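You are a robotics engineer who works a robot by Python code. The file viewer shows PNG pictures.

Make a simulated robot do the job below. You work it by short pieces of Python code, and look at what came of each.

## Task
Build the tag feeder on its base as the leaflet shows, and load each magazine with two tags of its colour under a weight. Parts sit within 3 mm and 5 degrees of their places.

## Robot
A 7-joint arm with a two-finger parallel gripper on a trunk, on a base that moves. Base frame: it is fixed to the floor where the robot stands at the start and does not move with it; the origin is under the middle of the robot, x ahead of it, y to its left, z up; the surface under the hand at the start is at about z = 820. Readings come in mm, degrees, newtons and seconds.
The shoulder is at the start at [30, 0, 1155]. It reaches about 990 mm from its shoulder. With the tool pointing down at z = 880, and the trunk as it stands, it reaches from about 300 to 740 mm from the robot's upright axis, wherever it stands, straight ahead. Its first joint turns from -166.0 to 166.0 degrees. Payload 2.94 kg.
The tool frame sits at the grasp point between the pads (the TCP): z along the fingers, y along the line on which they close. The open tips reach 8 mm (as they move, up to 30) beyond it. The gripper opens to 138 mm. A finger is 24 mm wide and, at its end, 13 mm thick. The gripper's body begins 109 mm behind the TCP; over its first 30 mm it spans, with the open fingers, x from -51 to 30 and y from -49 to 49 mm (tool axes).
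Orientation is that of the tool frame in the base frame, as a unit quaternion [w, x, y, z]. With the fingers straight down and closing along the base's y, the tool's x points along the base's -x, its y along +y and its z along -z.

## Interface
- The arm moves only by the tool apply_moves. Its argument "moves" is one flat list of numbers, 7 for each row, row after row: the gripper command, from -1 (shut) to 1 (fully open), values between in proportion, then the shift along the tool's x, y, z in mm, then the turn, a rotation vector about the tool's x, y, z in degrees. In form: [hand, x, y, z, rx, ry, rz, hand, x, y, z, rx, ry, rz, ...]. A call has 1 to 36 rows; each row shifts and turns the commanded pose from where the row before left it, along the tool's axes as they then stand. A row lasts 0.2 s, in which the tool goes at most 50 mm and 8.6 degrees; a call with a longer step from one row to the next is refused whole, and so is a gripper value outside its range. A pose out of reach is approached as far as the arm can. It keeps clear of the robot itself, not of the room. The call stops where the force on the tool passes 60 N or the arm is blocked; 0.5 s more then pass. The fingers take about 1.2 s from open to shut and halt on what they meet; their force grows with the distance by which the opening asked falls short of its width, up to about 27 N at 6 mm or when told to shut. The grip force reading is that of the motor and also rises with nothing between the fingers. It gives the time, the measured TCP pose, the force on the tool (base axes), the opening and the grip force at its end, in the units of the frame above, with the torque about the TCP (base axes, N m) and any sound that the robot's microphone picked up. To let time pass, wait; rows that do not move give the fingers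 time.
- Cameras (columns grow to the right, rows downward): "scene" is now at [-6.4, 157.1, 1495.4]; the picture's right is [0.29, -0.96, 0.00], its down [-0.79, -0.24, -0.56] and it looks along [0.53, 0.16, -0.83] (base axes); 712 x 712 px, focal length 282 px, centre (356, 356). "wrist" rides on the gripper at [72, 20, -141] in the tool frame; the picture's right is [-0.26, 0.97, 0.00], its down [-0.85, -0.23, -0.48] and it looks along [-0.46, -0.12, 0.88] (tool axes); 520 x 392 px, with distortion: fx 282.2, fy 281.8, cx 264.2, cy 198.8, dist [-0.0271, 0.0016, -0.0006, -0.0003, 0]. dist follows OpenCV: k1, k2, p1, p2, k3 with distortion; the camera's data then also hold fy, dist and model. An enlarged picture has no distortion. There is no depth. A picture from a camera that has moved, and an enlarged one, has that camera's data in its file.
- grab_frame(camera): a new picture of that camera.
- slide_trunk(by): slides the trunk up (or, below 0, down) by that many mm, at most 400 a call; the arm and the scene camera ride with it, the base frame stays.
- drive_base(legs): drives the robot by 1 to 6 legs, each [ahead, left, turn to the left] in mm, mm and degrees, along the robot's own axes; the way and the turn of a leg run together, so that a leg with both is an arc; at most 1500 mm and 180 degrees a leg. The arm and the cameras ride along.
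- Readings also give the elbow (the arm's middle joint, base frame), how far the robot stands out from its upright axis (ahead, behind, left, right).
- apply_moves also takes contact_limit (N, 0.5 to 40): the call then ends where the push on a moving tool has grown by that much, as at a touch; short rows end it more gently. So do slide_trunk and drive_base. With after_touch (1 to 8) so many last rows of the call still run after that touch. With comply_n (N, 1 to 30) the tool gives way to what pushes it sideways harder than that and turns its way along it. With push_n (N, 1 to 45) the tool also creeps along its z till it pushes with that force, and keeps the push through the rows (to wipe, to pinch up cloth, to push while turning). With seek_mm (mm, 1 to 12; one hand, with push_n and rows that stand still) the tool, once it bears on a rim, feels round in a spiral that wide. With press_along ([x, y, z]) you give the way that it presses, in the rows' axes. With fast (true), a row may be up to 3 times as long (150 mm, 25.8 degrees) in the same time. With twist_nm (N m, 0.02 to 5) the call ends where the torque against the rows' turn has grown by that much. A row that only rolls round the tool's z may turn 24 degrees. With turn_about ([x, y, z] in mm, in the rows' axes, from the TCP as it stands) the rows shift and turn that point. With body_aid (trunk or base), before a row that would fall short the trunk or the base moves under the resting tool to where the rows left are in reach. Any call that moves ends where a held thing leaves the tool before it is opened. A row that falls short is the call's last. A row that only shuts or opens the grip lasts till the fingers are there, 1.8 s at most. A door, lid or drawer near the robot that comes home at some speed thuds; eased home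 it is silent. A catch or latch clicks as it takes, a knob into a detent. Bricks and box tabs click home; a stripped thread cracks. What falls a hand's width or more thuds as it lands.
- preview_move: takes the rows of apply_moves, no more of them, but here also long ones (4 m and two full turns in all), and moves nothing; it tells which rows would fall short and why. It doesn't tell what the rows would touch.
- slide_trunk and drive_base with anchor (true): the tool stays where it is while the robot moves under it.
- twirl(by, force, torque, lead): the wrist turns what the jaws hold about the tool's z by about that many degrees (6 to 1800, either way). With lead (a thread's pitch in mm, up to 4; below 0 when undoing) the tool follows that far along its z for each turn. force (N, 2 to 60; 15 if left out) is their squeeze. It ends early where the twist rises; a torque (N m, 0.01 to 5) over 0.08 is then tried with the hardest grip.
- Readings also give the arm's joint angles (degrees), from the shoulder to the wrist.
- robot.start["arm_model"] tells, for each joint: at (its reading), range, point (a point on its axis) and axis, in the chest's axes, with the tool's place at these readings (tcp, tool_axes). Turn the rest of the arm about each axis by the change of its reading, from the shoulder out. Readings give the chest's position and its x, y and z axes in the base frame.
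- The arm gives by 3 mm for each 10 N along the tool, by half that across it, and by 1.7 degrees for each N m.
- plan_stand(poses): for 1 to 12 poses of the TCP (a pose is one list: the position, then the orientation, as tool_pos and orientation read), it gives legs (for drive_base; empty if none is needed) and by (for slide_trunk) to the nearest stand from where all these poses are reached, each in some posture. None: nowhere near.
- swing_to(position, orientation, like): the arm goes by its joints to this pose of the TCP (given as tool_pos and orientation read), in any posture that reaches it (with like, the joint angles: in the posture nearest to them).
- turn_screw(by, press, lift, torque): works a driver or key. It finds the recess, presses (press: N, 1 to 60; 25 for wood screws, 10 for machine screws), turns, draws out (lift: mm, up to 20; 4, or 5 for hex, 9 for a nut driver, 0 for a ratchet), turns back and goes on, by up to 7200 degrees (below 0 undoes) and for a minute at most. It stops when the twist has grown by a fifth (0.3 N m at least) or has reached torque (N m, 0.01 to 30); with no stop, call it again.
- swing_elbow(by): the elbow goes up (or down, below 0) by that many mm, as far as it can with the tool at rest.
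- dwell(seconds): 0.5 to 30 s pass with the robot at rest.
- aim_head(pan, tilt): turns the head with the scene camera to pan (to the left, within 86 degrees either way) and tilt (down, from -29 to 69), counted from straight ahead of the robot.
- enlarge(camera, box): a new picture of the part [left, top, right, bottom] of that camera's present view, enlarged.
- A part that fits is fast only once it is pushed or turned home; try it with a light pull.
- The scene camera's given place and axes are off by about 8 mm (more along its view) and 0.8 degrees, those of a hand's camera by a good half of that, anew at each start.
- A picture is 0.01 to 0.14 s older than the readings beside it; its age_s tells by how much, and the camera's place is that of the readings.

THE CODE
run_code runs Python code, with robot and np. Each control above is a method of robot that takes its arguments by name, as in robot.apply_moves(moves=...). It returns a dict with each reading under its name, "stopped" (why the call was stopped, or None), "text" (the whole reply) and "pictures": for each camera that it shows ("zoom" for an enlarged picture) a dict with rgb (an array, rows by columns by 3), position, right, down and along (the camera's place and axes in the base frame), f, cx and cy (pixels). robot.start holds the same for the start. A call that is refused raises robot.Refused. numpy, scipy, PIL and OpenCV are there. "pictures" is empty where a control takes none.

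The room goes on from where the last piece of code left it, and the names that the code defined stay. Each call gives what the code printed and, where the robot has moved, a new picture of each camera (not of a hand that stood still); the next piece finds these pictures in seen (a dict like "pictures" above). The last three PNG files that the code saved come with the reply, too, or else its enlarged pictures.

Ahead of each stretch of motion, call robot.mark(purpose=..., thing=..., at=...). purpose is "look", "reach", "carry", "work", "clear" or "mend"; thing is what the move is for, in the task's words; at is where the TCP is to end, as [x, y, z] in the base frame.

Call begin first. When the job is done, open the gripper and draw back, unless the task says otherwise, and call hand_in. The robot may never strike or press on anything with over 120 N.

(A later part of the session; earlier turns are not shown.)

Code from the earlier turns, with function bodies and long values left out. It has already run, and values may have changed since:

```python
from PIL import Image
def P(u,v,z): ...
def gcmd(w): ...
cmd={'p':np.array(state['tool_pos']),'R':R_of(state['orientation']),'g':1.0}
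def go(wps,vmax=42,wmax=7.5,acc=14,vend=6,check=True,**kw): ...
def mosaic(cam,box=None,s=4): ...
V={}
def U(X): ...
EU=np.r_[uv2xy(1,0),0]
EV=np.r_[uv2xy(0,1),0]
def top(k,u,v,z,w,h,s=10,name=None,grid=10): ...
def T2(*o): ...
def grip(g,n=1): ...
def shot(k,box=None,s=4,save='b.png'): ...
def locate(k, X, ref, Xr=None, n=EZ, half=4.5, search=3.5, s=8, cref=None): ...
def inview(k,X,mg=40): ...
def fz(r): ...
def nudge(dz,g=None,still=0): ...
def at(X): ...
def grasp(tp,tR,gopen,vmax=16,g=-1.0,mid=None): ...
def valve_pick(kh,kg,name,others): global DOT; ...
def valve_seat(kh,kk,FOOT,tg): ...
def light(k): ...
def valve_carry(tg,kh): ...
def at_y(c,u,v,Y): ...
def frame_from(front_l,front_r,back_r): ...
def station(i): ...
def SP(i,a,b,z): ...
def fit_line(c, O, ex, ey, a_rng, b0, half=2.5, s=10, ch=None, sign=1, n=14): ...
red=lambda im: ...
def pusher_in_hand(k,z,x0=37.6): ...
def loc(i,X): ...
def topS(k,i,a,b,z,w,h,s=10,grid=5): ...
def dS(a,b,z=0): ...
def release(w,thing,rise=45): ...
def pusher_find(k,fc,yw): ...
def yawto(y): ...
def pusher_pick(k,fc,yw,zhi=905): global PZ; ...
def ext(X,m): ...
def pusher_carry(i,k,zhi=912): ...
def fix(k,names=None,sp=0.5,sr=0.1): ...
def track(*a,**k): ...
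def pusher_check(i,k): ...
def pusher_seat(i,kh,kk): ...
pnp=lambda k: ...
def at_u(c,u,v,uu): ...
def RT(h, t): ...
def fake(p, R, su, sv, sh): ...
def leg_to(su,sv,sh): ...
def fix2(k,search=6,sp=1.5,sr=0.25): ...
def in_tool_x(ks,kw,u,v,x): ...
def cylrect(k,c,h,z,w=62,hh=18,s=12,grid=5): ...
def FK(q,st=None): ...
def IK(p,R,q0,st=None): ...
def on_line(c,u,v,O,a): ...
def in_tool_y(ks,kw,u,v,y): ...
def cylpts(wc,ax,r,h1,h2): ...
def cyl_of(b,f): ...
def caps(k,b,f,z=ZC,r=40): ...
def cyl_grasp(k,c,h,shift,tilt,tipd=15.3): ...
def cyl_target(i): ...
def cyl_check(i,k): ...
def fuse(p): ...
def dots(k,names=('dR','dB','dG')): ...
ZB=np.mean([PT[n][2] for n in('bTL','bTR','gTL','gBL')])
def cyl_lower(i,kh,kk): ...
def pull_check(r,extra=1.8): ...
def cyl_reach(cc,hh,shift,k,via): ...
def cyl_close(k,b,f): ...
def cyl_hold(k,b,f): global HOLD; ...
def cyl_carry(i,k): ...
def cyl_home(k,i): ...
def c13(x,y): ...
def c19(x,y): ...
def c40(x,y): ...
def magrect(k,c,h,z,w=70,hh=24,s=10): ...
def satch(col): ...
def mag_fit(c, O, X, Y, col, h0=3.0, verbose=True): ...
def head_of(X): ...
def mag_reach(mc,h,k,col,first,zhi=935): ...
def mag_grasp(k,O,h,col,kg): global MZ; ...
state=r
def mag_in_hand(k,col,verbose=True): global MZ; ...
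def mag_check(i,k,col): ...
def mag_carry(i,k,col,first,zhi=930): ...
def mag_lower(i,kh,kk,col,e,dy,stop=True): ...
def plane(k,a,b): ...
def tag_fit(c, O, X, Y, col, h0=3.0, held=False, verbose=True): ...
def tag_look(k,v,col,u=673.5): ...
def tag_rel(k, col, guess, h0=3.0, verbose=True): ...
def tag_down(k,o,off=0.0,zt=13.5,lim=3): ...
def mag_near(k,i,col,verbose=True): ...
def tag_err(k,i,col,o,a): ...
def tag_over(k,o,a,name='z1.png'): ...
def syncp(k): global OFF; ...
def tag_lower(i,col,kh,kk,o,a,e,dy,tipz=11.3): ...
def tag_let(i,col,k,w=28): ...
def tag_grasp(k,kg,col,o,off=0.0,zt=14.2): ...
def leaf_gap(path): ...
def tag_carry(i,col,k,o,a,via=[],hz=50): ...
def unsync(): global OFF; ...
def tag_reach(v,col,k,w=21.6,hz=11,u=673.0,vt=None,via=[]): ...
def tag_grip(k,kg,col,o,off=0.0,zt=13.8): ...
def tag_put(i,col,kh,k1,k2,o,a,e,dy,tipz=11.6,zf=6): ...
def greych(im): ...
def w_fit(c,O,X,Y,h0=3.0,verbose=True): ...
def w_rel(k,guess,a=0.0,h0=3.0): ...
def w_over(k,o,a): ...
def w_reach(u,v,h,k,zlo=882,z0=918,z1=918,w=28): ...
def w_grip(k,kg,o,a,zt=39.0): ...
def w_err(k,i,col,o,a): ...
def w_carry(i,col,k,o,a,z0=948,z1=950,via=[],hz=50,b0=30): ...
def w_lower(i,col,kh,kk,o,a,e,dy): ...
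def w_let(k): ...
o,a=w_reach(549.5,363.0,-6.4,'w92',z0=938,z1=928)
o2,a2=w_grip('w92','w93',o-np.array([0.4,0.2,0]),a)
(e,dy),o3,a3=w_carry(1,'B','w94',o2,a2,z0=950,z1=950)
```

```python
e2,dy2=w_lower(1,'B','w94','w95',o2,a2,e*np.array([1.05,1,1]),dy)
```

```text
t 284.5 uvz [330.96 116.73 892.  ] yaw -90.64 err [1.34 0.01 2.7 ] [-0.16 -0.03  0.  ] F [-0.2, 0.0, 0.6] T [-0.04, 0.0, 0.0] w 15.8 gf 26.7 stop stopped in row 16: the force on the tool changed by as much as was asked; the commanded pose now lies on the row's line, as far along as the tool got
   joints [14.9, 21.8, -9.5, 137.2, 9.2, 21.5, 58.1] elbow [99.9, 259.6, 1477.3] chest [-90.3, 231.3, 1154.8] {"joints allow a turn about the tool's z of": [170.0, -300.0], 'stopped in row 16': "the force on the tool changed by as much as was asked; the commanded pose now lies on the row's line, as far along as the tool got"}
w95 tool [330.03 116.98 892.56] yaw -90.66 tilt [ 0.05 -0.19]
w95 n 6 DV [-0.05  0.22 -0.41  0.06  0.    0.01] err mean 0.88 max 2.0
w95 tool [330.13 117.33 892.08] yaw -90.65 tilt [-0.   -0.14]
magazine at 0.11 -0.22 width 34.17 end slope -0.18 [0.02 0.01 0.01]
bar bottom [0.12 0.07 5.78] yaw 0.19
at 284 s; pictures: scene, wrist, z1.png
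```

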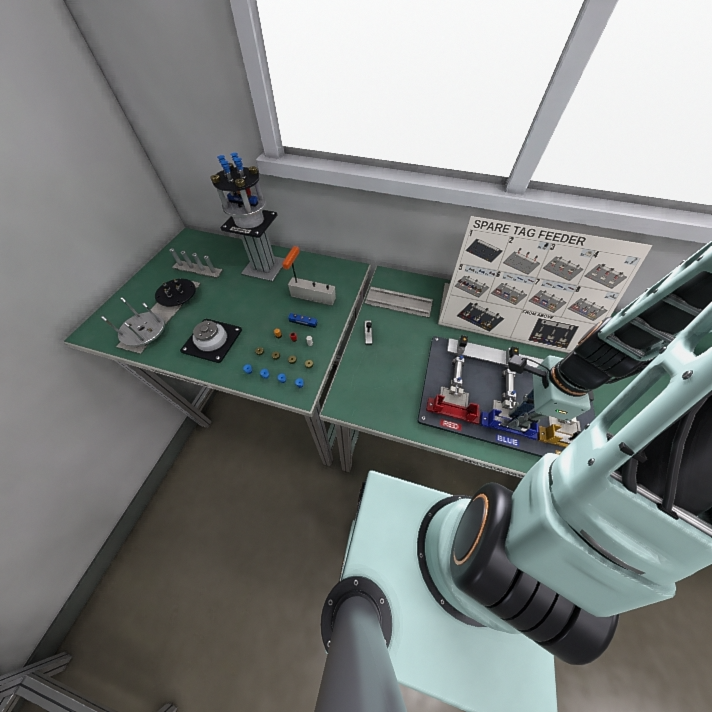

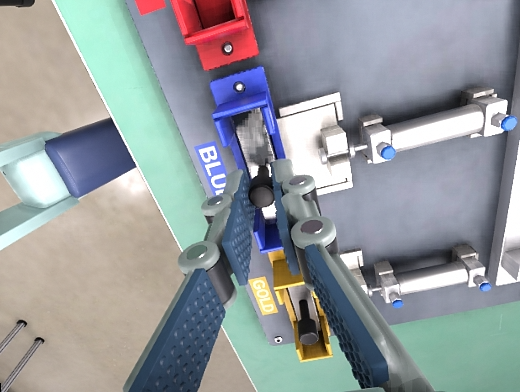

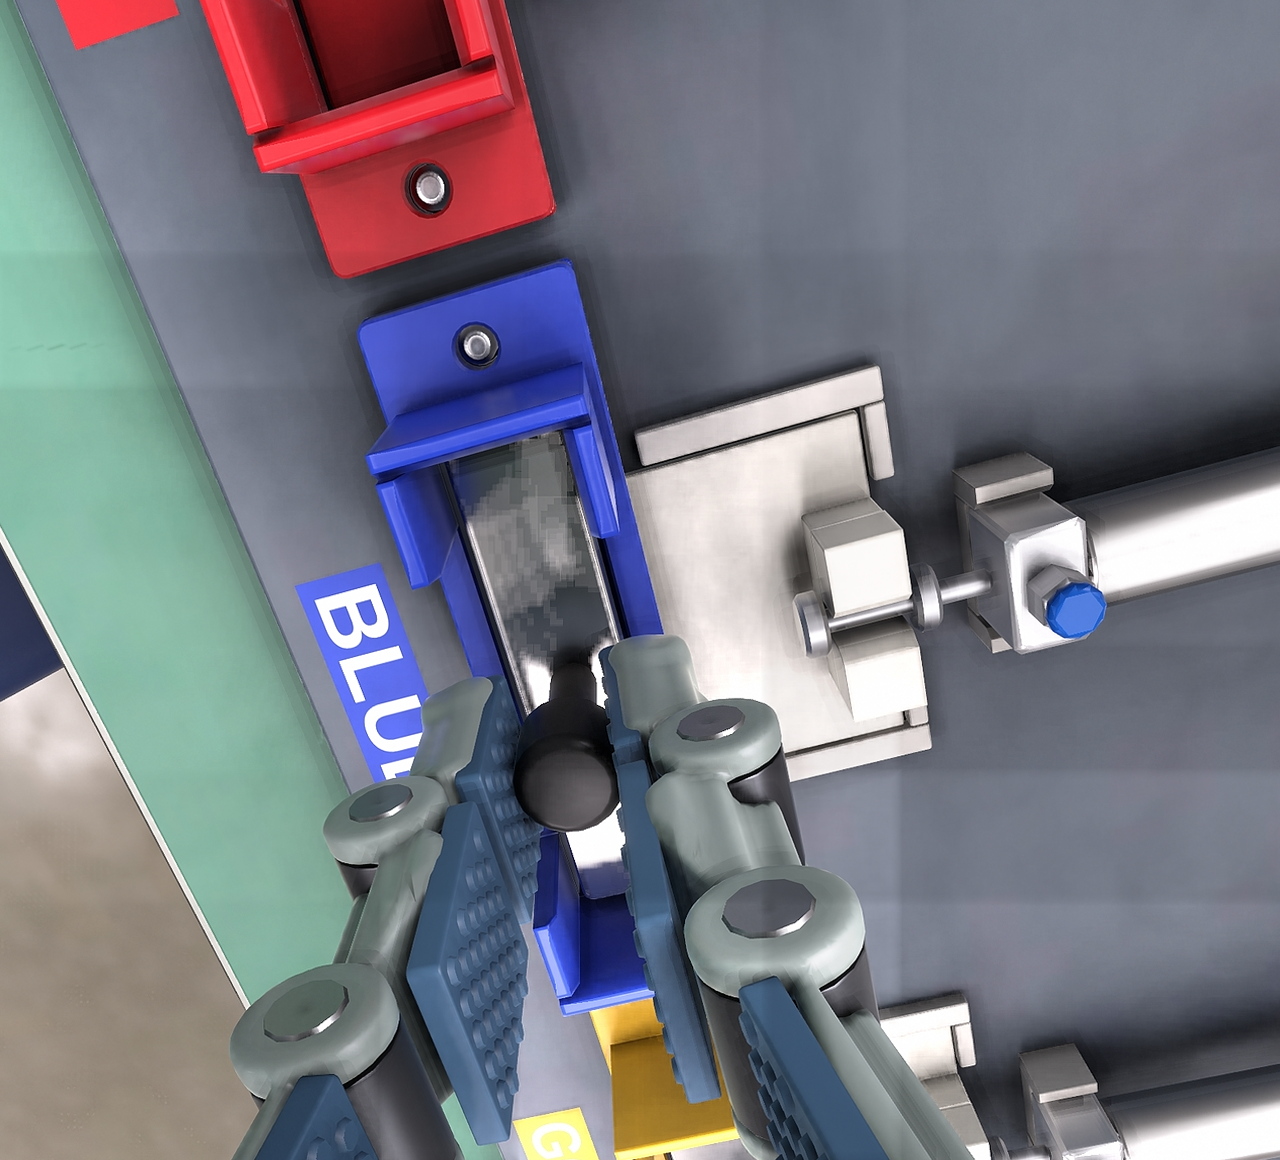

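```python
w_let('w96')
BIAS=0.3*EU+3.0*EV
o,a=w_reach(519.5,515.2,15.8,'w97',z0=938,z1=922)
```

```text
t 285.0 uvz [330.96 116.73 892.  ] yaw -90.64 err [0. 0. 0.] [0. 0. 0.] F [0.3, -0.7, -0.6] T [0.0, 0.0, -0.01] w 28.4 gf 0.0 stop None
   joints [14.9, 21.8, -9.5, 137.2, 9.2, 21.5, 58.1] elbow [99.9, 259.6, 1477.3] chest [-90.3, 231.3, 1154.8] {'mean force': [-0.01, 0.03, 0.09], "joints allow a turn about the tool's z of": [170.0, -300.0]}
w96 tool [330.03 116.99 892.51] yaw -90.66 tilt [ 0.05 -0.18]
offset [0.53 2.95] 0.0
leaflet gap 146.7
t 289.3 uvz [518.08 515.69 884.2 ] yaw 15.78 err [-1.5  -0.09  2.2 ] [ 0.32  0.11 -0.02] F [-0.7, 0.4, 0.3] T [0.02, -0.03, -0.01] w 28.4 gf 0.0 stop None
   joints [-17.2, 47.3, 16.8, 89.5, -16.9, 45.6, 24.8] elbow [152.5, 432.3, 1376.7] chest [-91.0, 231.9, 1156.0] {"joints allow a turn about the tool's z of": [200.0, -230.0]}
w97 tool [518.4  515.55 884.3 ] yaw 15.75 tilt [-0.18  0.32]
w97 n 1 DV [ 0.29  0.47  0.08  0.03 -0.04  0.08] err mean 0.22 max 0.2
w97 tool [518.96 516.01 884.44] yaw 15.82 tilt [0.   0.38]
length 87.39 width 19.17 slopes [0.31 0.34 0.11] fit [0.02 0.01 0.01 0.03 0.01] turned -0.65
bar in tool [ 0.63 -1.49 47.84] angle -0.62
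bar at [518.76 514.73 836.6 ]
at 289 s; pictures: scene, wrist, z3.png, z1.png
```

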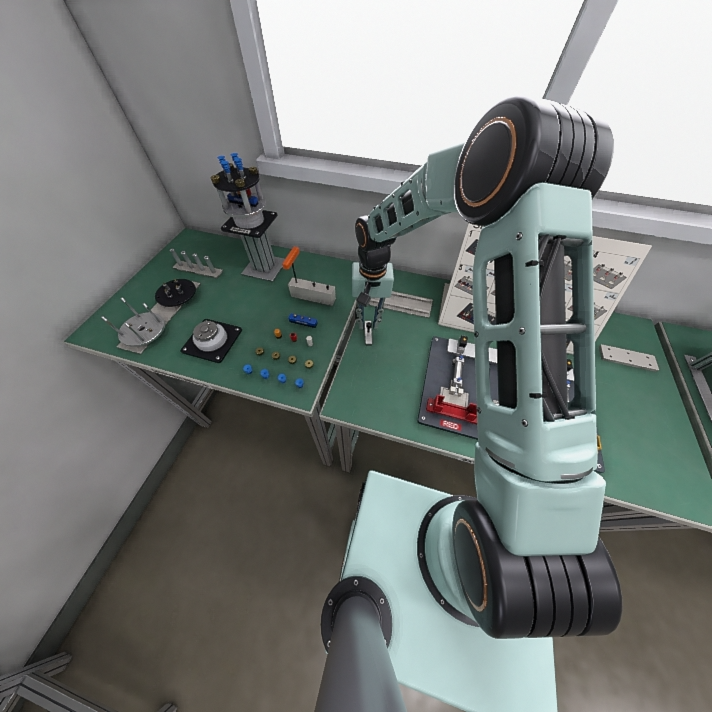

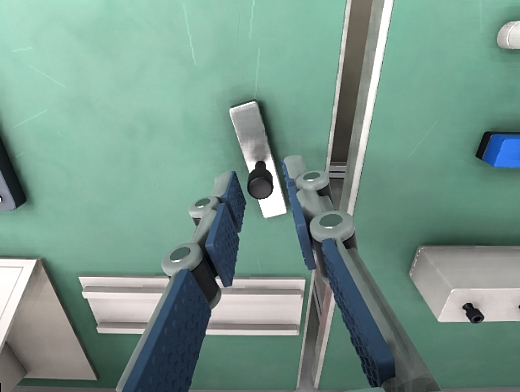

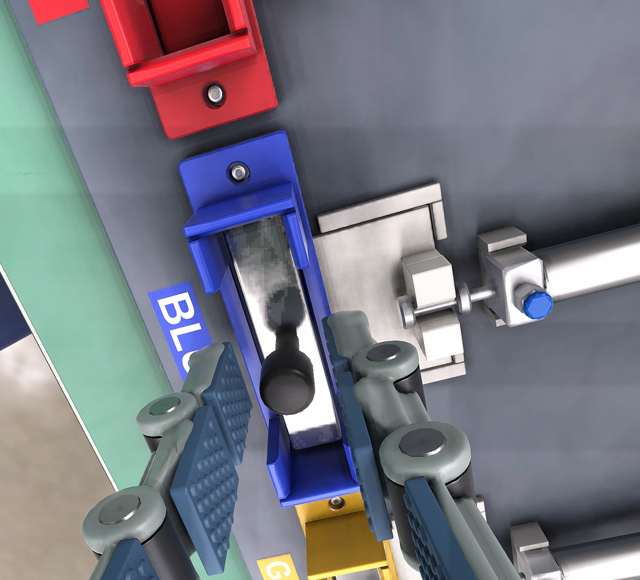

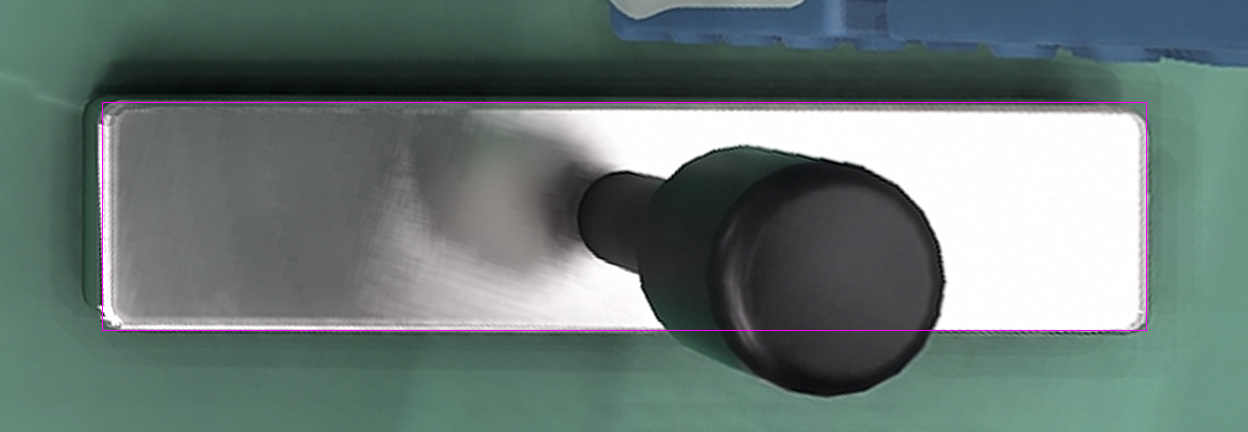

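```python
o2,a2=w_grip('w97','w98',o,a,zt=39.5)
```

```text
t 291.0 uvz [519.19 514.69 875.1 ] yaw 15.78 err [ 0.41  0.13 -1.  ] [ 0.32  0.11 -0.04] F [0.5, 0.0, 0.5] T [-0.01, -0.03, -0.02] w 16.0 gf 26.8 stop None
   joints [-17.3, 48.1, 16.5, 89.7, -17.1, 44.5, 24.9] elbow [153.0, 435.6, 1371.2] chest [-90.9, 232.0, 1156.0] {'mean force': [-0.1, -0.1, 0.13], "joints allow a turn about the tool's z of": [200.0, -230.0]}
w98 tool [519.3  514.19 875.23] yaw 15.76 tilt [-0.15  0.31]
length 87.42 width 19.21 slopes [0.29 0.33 0.16] fit [0.02 0.01 0.01 0.04 0.02] turned -0.03
bar in tool [ 0.14 -0.26 38.77] angle -0.66
at 291 s; pictures: scene, wrist, z1.png
```

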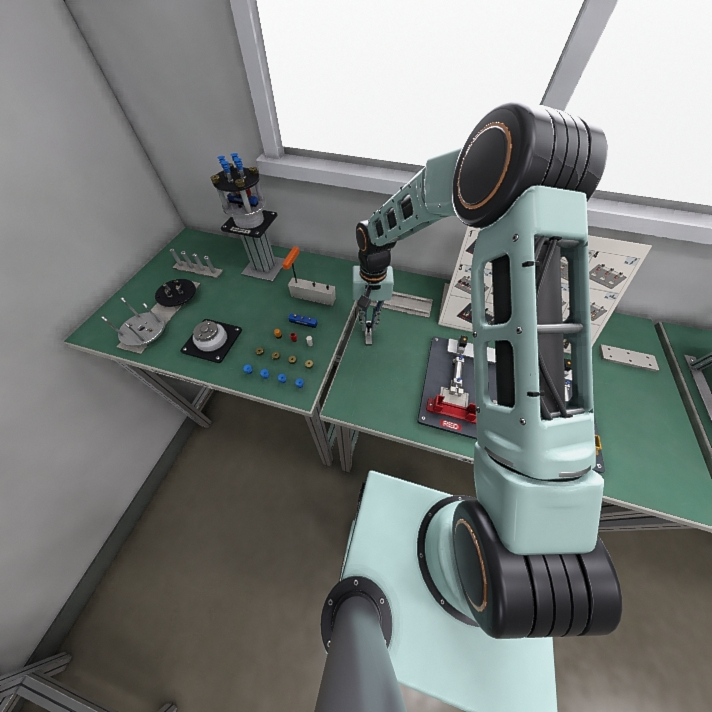

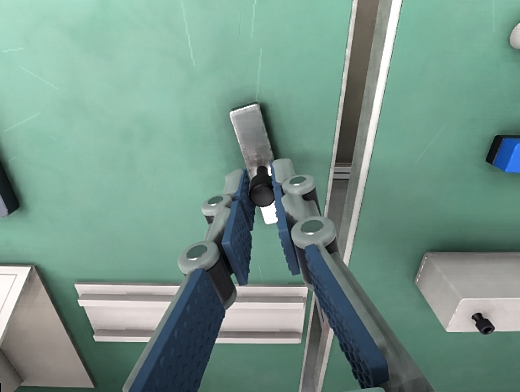

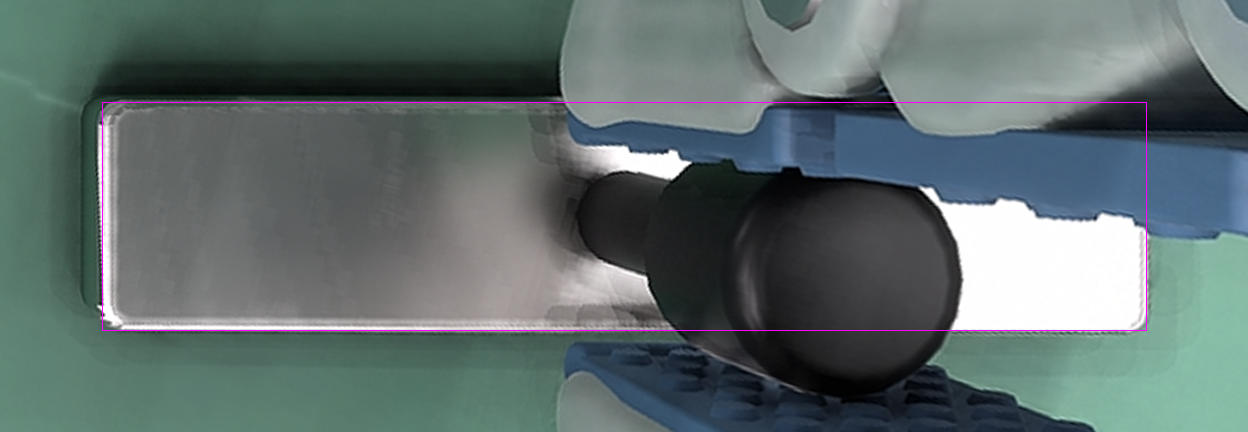

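```python
(e,dy),o3,a3=w_carry(0,'R','w99',o2,a2,z0=938,z1=951,b0=34)
```

```text
offset [-0.24  3.81] 2.44
t 295.4 uvz [330.57 250.35 937.  ] yaw -91.06 err [-1.06  0.32 -0.24] [ 0.06  0.09 -0.09] F [-0.3, -0.2, -2.1] T [0.02, 0.0, -0.01] w 16.0 gf 27.0 stop None
   joints [-9.3, 11.1, -9.5, 141.2, 4.0, 27.9, 87.4] elbow [25.7, 291.4, 1504.4] chest [-91.0, 232.0, 1156.0] {"joints allow a turn about the tool's z of": [140.0, -330.0]}
w99 tool [329.84 250.61 937.75] yaw -91.1 tilt [-0.09  0.12]
w99 n 18 DV [ 0.65 -0.08  0.37  0.01 -0.07  0.01] err mean 0.46 max 2.0
w99 tool [330.6  250.23 938.12] yaw -91.1 tilt [0.04 0.13]
length 87.79 width 19.64 slopes [-0.06 -0.37 -2.37] fit [0.01 0.04 0.28 0.01 0.01] turned 0.35
bar in tool [ 0.22 -0.18 38.77] angle -0.3
magazine at -0.14 0.53 width 34.33 end slope -0.22 [0.03 0.   0.05]
bar bottom [-0.67  0.15 50.88] yaw -0.13
at 295 s; pictures: scene, wrist, z1.png, z2.png
```

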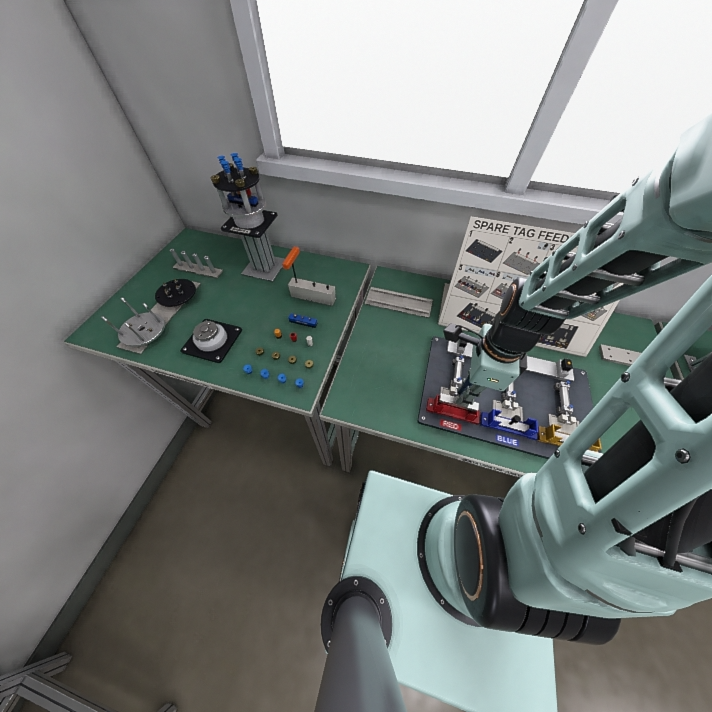

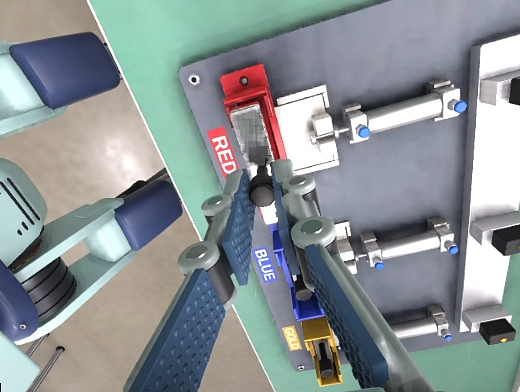

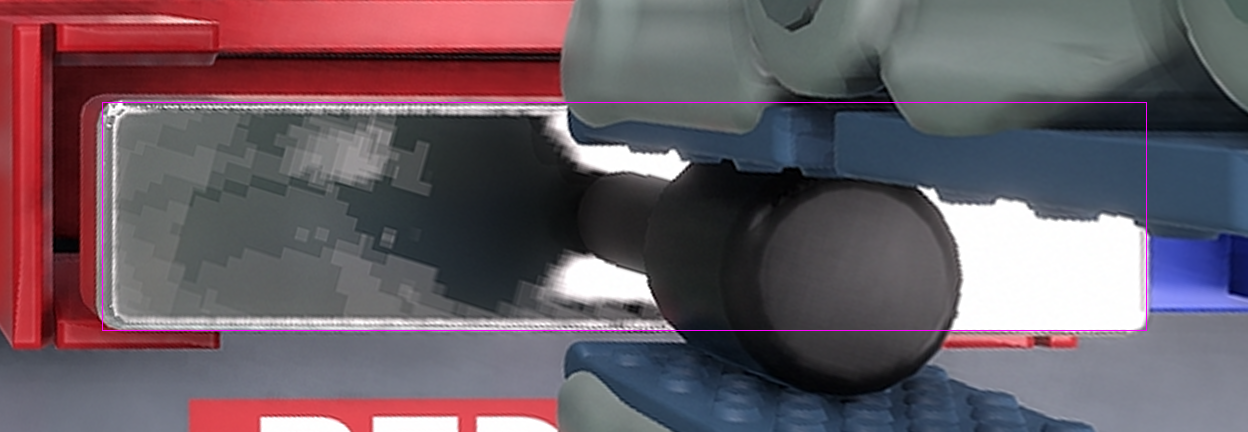

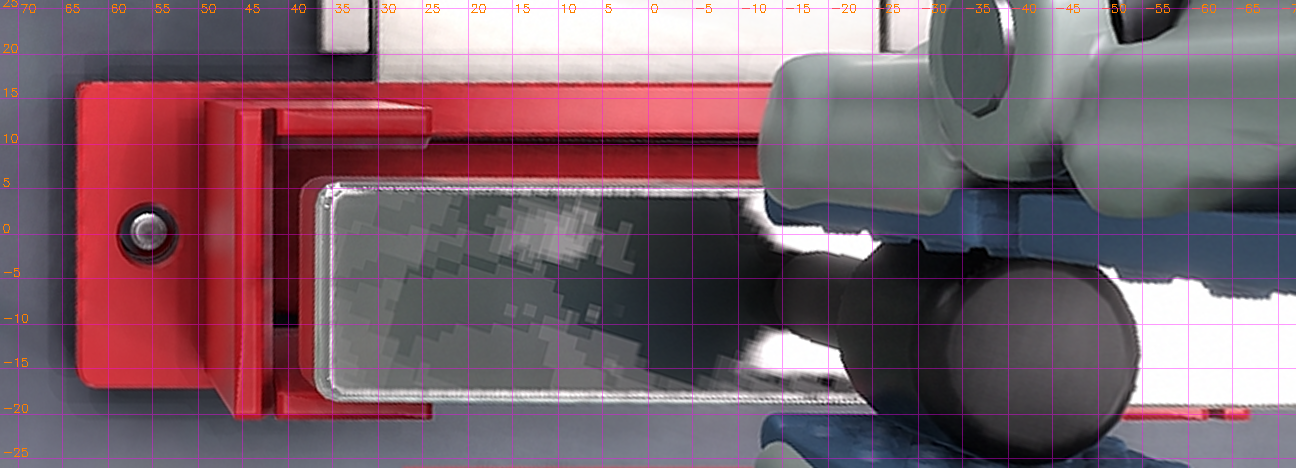

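```python
e2,dy2=w_lower(0,'R','w99','w100',o2,a2,e*np.array([0.7,1,1]),dy)
```

```text
t 299.5 uvz [331.97 249.56 891.9 ] yaw -90.99 err [ 1.04 -0.13  1.66] [0.06 0.09 0.1 ] F [-0.6, 0.0, 0.5] T [-0.06, -0.06, 0.01] w 16.0 gf 26.6 stop stopped in row 17: the force on the tool changed by as much as was asked; the commanded pose now lies on the row's line, as far along as the tool got
   joints [-7.2, 19.4, -7.3, 141.9, 7.7, 18.9, 83.9] elbow [69.7, 312.9, 1483.3] chest [-91.0, 232.0, 1155.9] {"joints allow a turn about the tool's z of": [150.0, -330.0], 'stopped in row 17': "the force on the tool changed by as much as was asked; the commanded pose now lies on the row's line, as far along as the tool got"}
w100 tool [331.26 249.91 892.34] yaw -91.06 tilt [0.02 0.1 ]
w100 n 3 DV [ 0.    0.36  0.23 -0.   -0.01 -0.03] err mean 1.09 max 2.1
w100 tool [331.39 250.23 892.58] yaw -91.08 tilt [0.07 0.07]
magazine at -0.05 0.61 width 34.24 end slope -0.02 [0.02 0.02 0.05]
bar bottom [0.06 0.03 5.34] yaw -0.12
at 300 s; pictures: scene, wrist, z1.png
```

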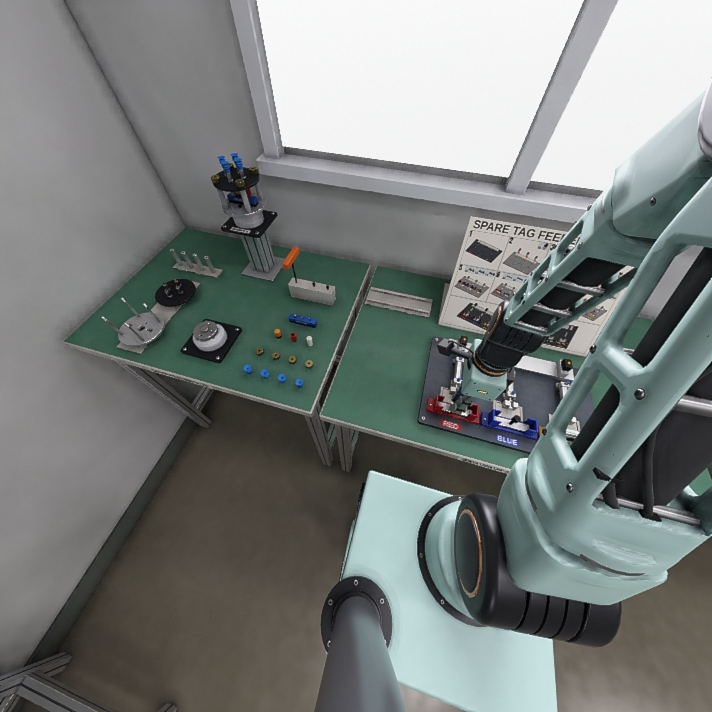

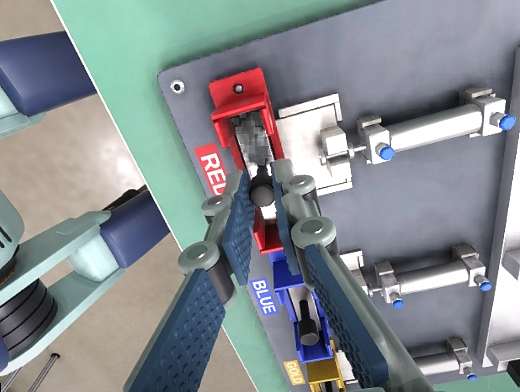

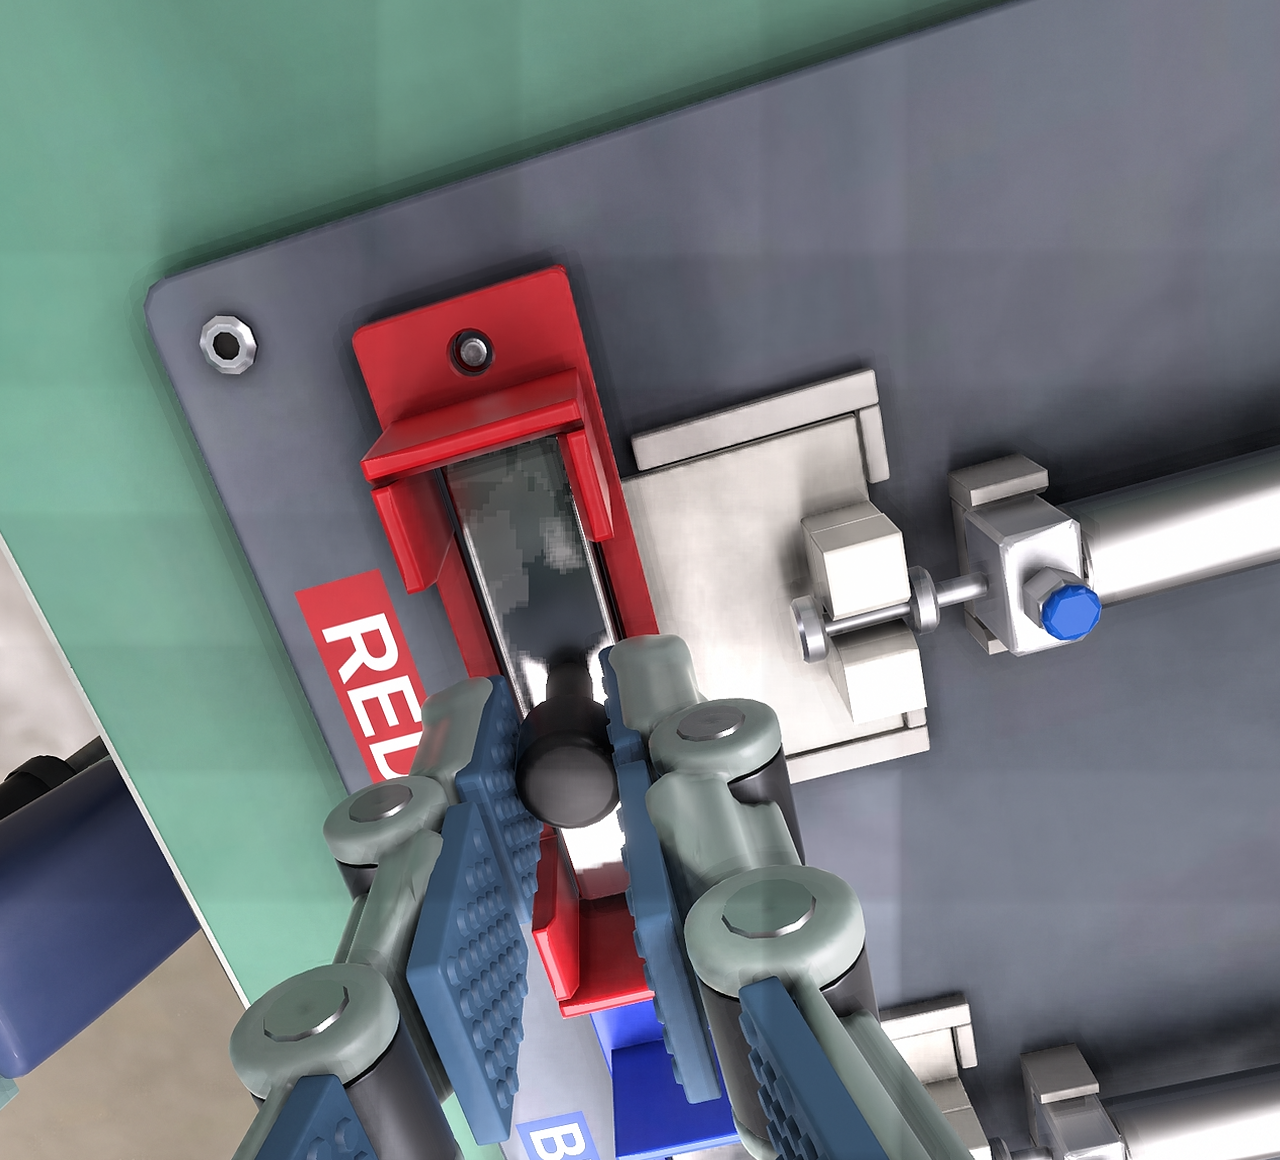

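```python
c=U(cmd['p']);E=P(385,300,1020)
robot.mark(purpose='clear',thing='weight',at=at(E))
grip(gcmd(28))
go([(P(c[0],c[1],945),cmd['R'],gcmd(34),22),(E,cmd['R'],1.0)],vend=5)
shot('w101',save='b.png');dots('w101');fix2('w101',5,0.8,0.15)
Image.fromarray(V['w101']['rgb']).resize((1300,980)).save('z1.png')
V['s101']=mosaic('scene',[410,320,620,480],6);V['s101']['cam']='scene';Image.fromarray(V['s101']['rgb']).save('z2.png')
```

```text
t 300.1 uvz [331.88 249.59 891.9 ] yaw -90.99 err [-0.1  0.   0. ] [0. 0. 0.] F [0.0, -0.4, 0.0] T [0.02, 0.02, -0.02] w 27.4 gf 0.1 stop None
   joints [-7.2, 19.4, -7.3, 141.9, 7.7, 18.9, 83.9] elbow [69.7, 312.9, 1483.3] chest [-90.9, 232.0, 1155.9] {'mean force': [-0.01, -0.22, 0.05], "joints allow a turn about the tool's z of": [150.0, -330.0]}
t 301.9 uvz [ 384.47  300.   1021.3 ] yaw -90.99 err [-0.49 -0.2   1.3 ] [-0.16 -0.03  0.  ] F [1.8, 0.5, -0.8] T [0.03, 0.04, -0.01] w 137.9 gf 0.1 stop None
   joints [-16.4, 6.8, -8.1, 126.9, 1.3, 46.3, 98.2] elbow [0.2, 283.9, 1507.8] chest [-91.0, 232.0, 1156.0] {"joints allow a turn about the tool's z of": [70.0, -270.0]}
w101 tool [ 384.25  300.38 1021.23] yaw -91.04 tilt [ 0.02 -0.01]
w101 n 29 DV [-0.2   0.11  0.45  0.1  -0.02 -0.05] err mean 0.5 max 1.9
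w101 tool [ 384.18  300.79 1021.55] yaw -91.08 tilt [0.07 0.07]
at 302 s; pictures: scene, wrist, z1.png, z2.png
```

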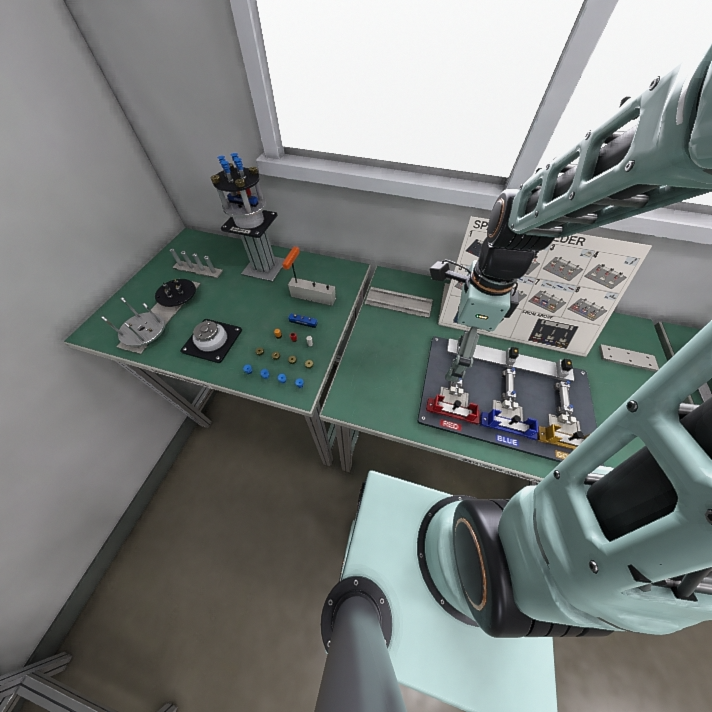

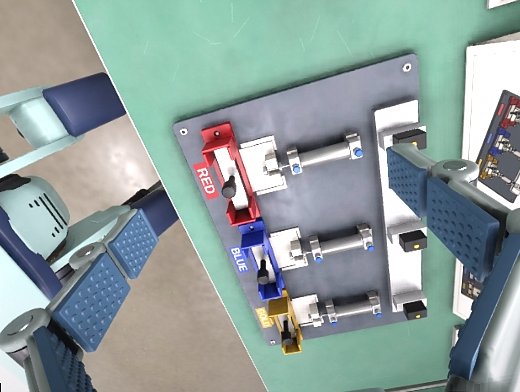

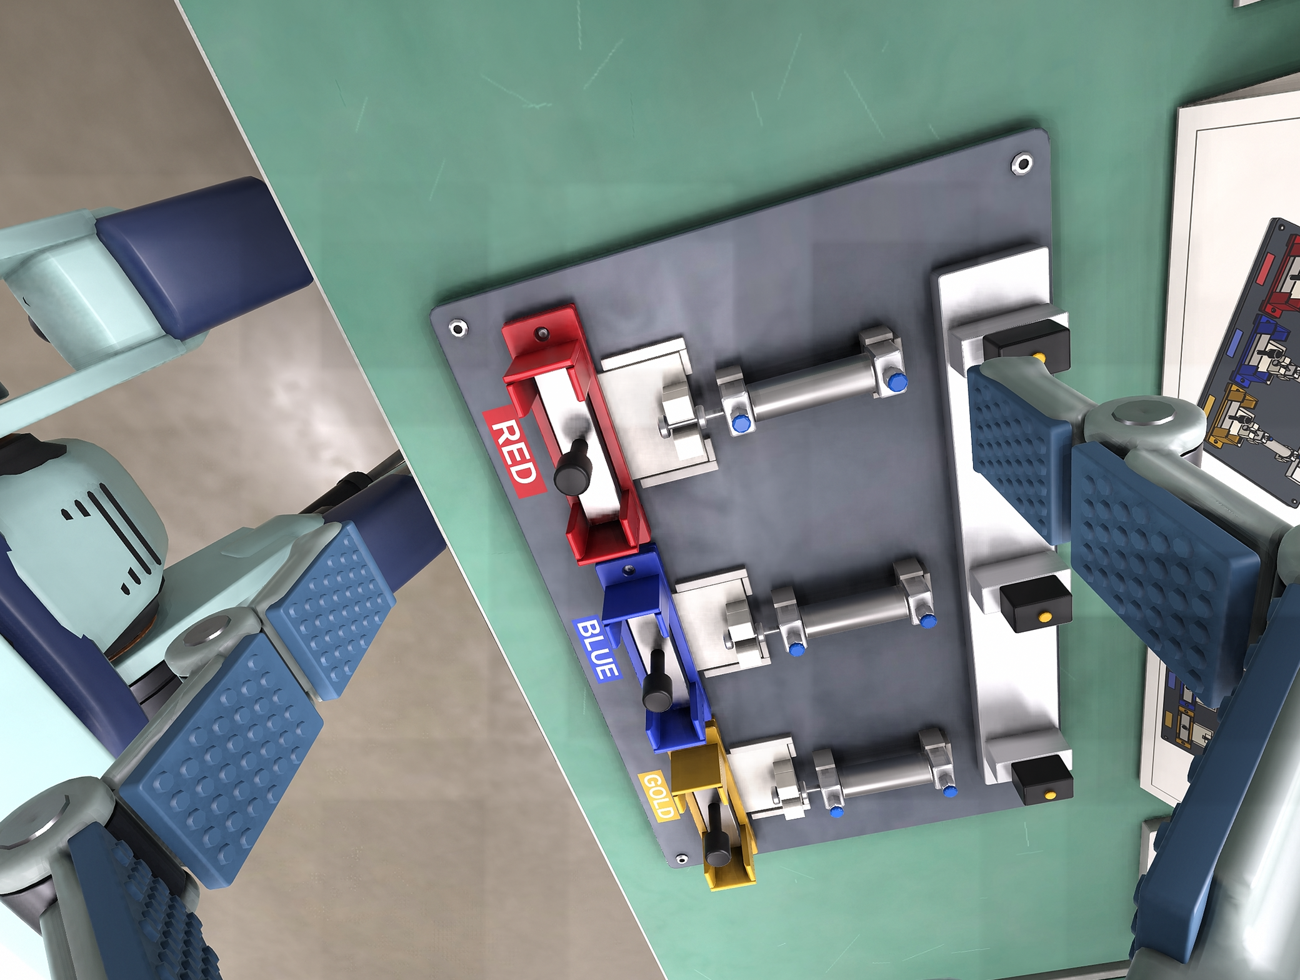

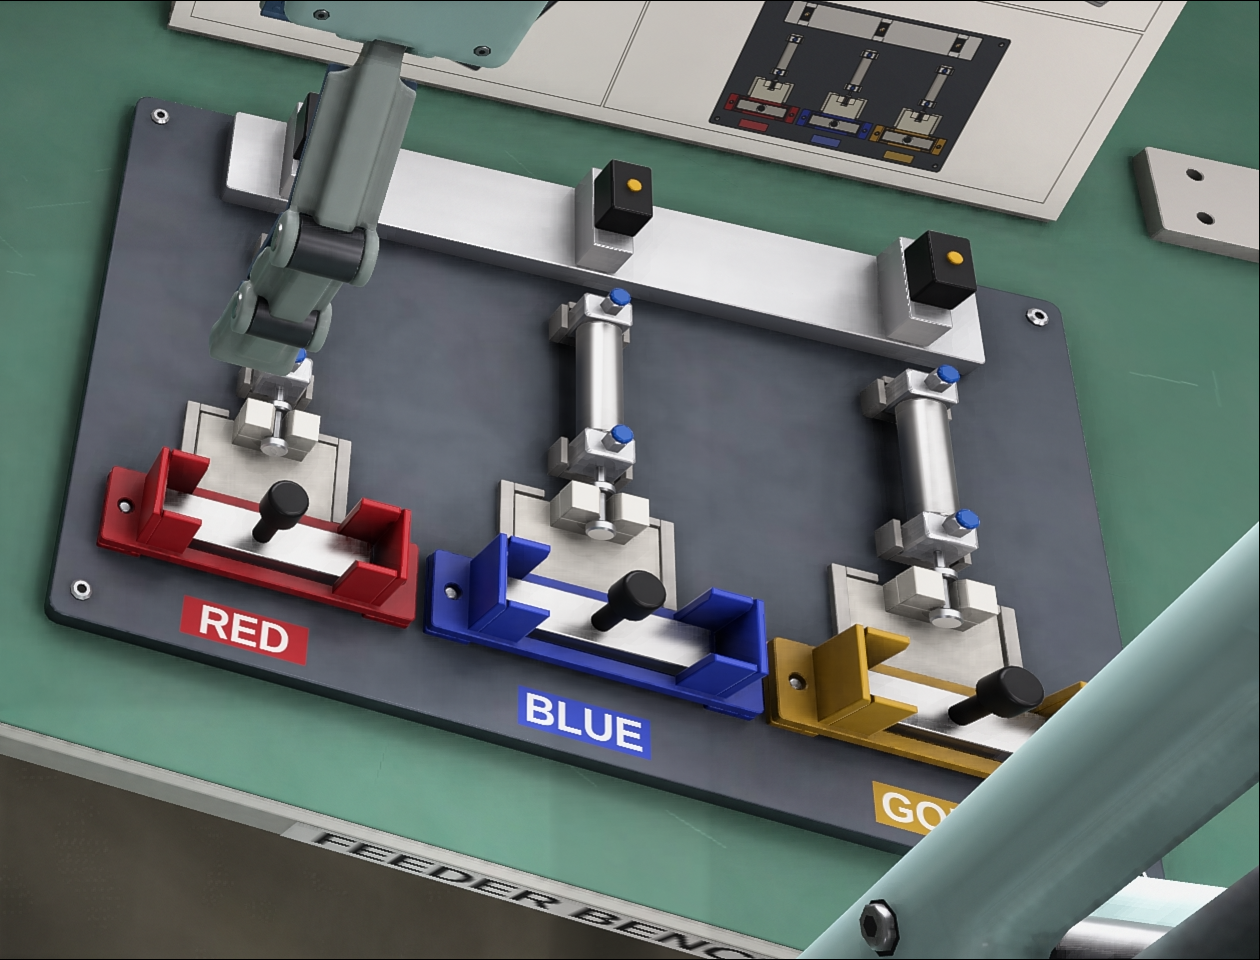

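```python
z=robot.enlarge(camera='scene',box=[520,308,590,358])['pictures']['zoom']['rgb'];Image.fromarray(z).save('z1.png')
ims=[]
for i in range(3):
    ims.append(np.hstack([topS('w101',i,0,0,ZB+52,20,16,12,5),topS('s101',i,0,0,ZB+52,20,16,12,5)]))
Image.fromarray(np.vstack(ims)).save('z2.png')
Image.fromarray(top('w101',435,118,ZB+10,215,165,3,None,0)).save('z3.png')
```

```text
at 302 s; pictures: z1.png, z2.png, z3.png
```

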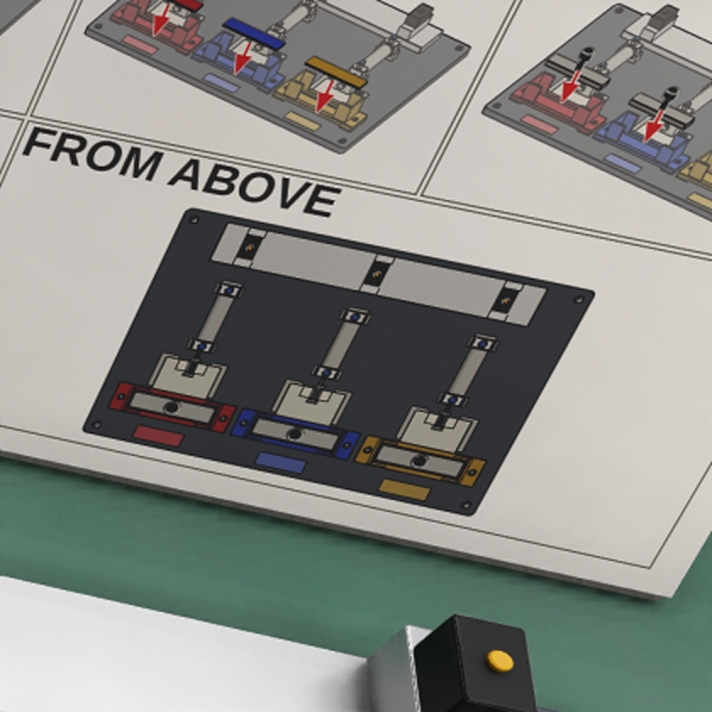

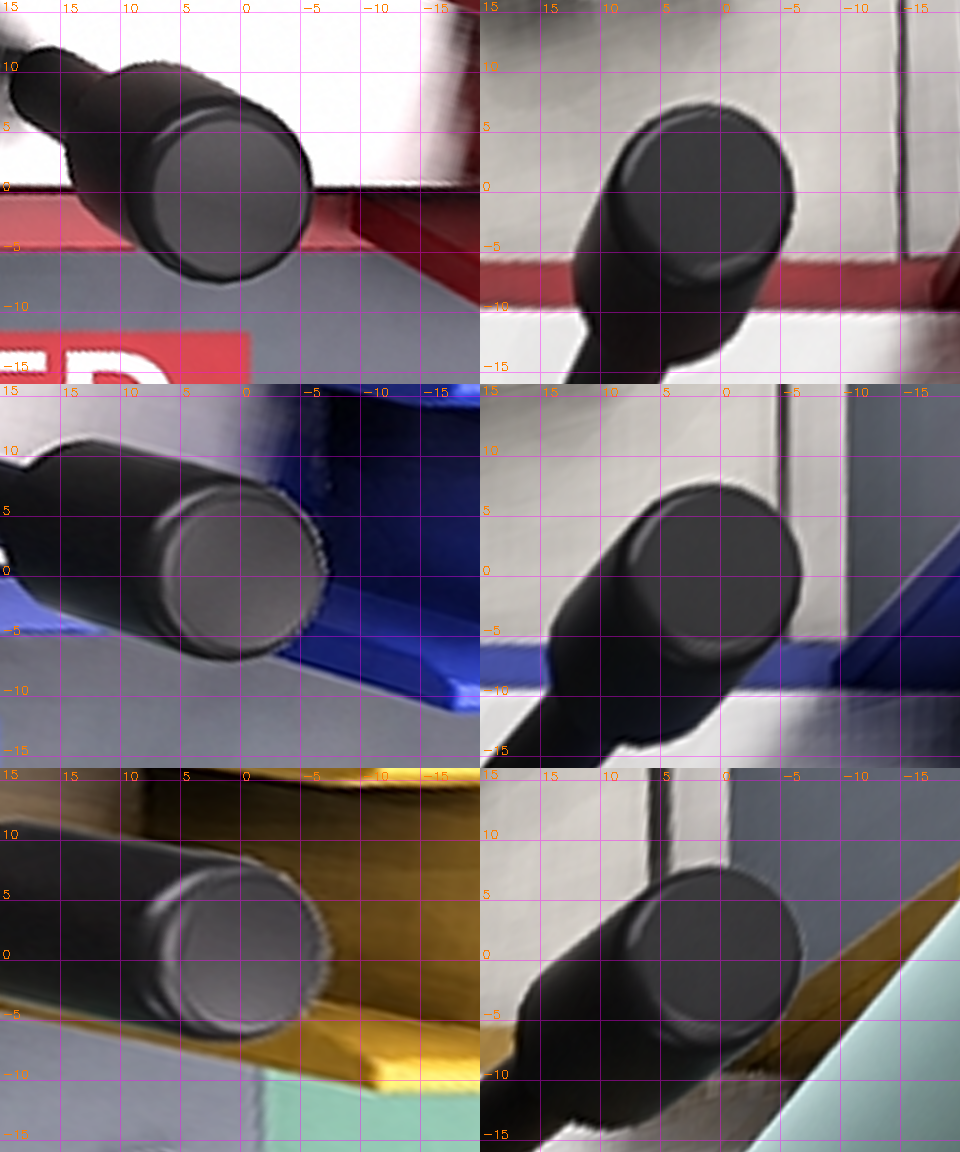

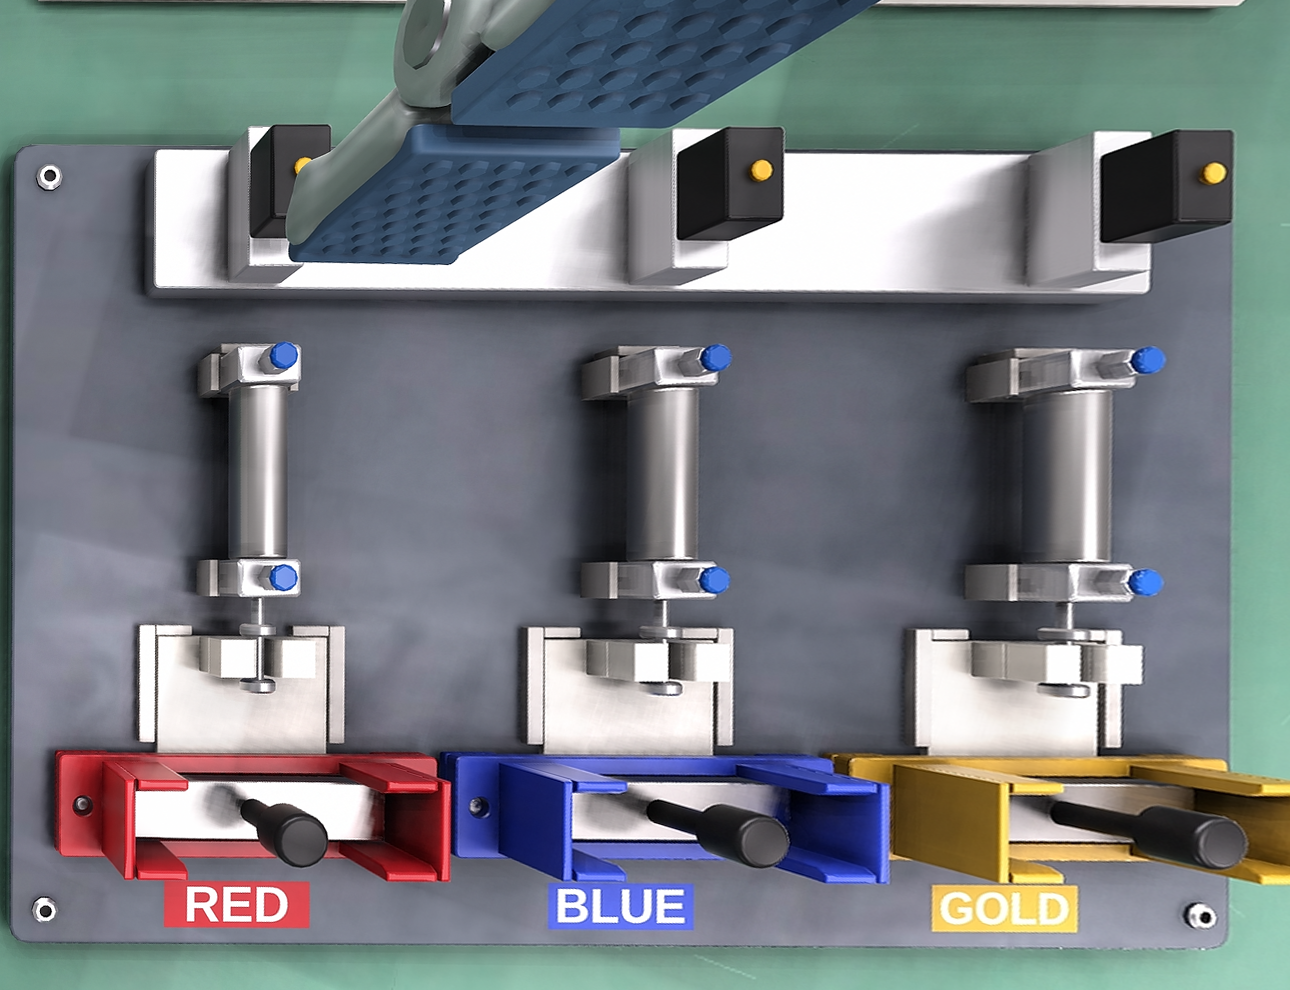

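Request:
hand_in()

```text
Handed in.
```

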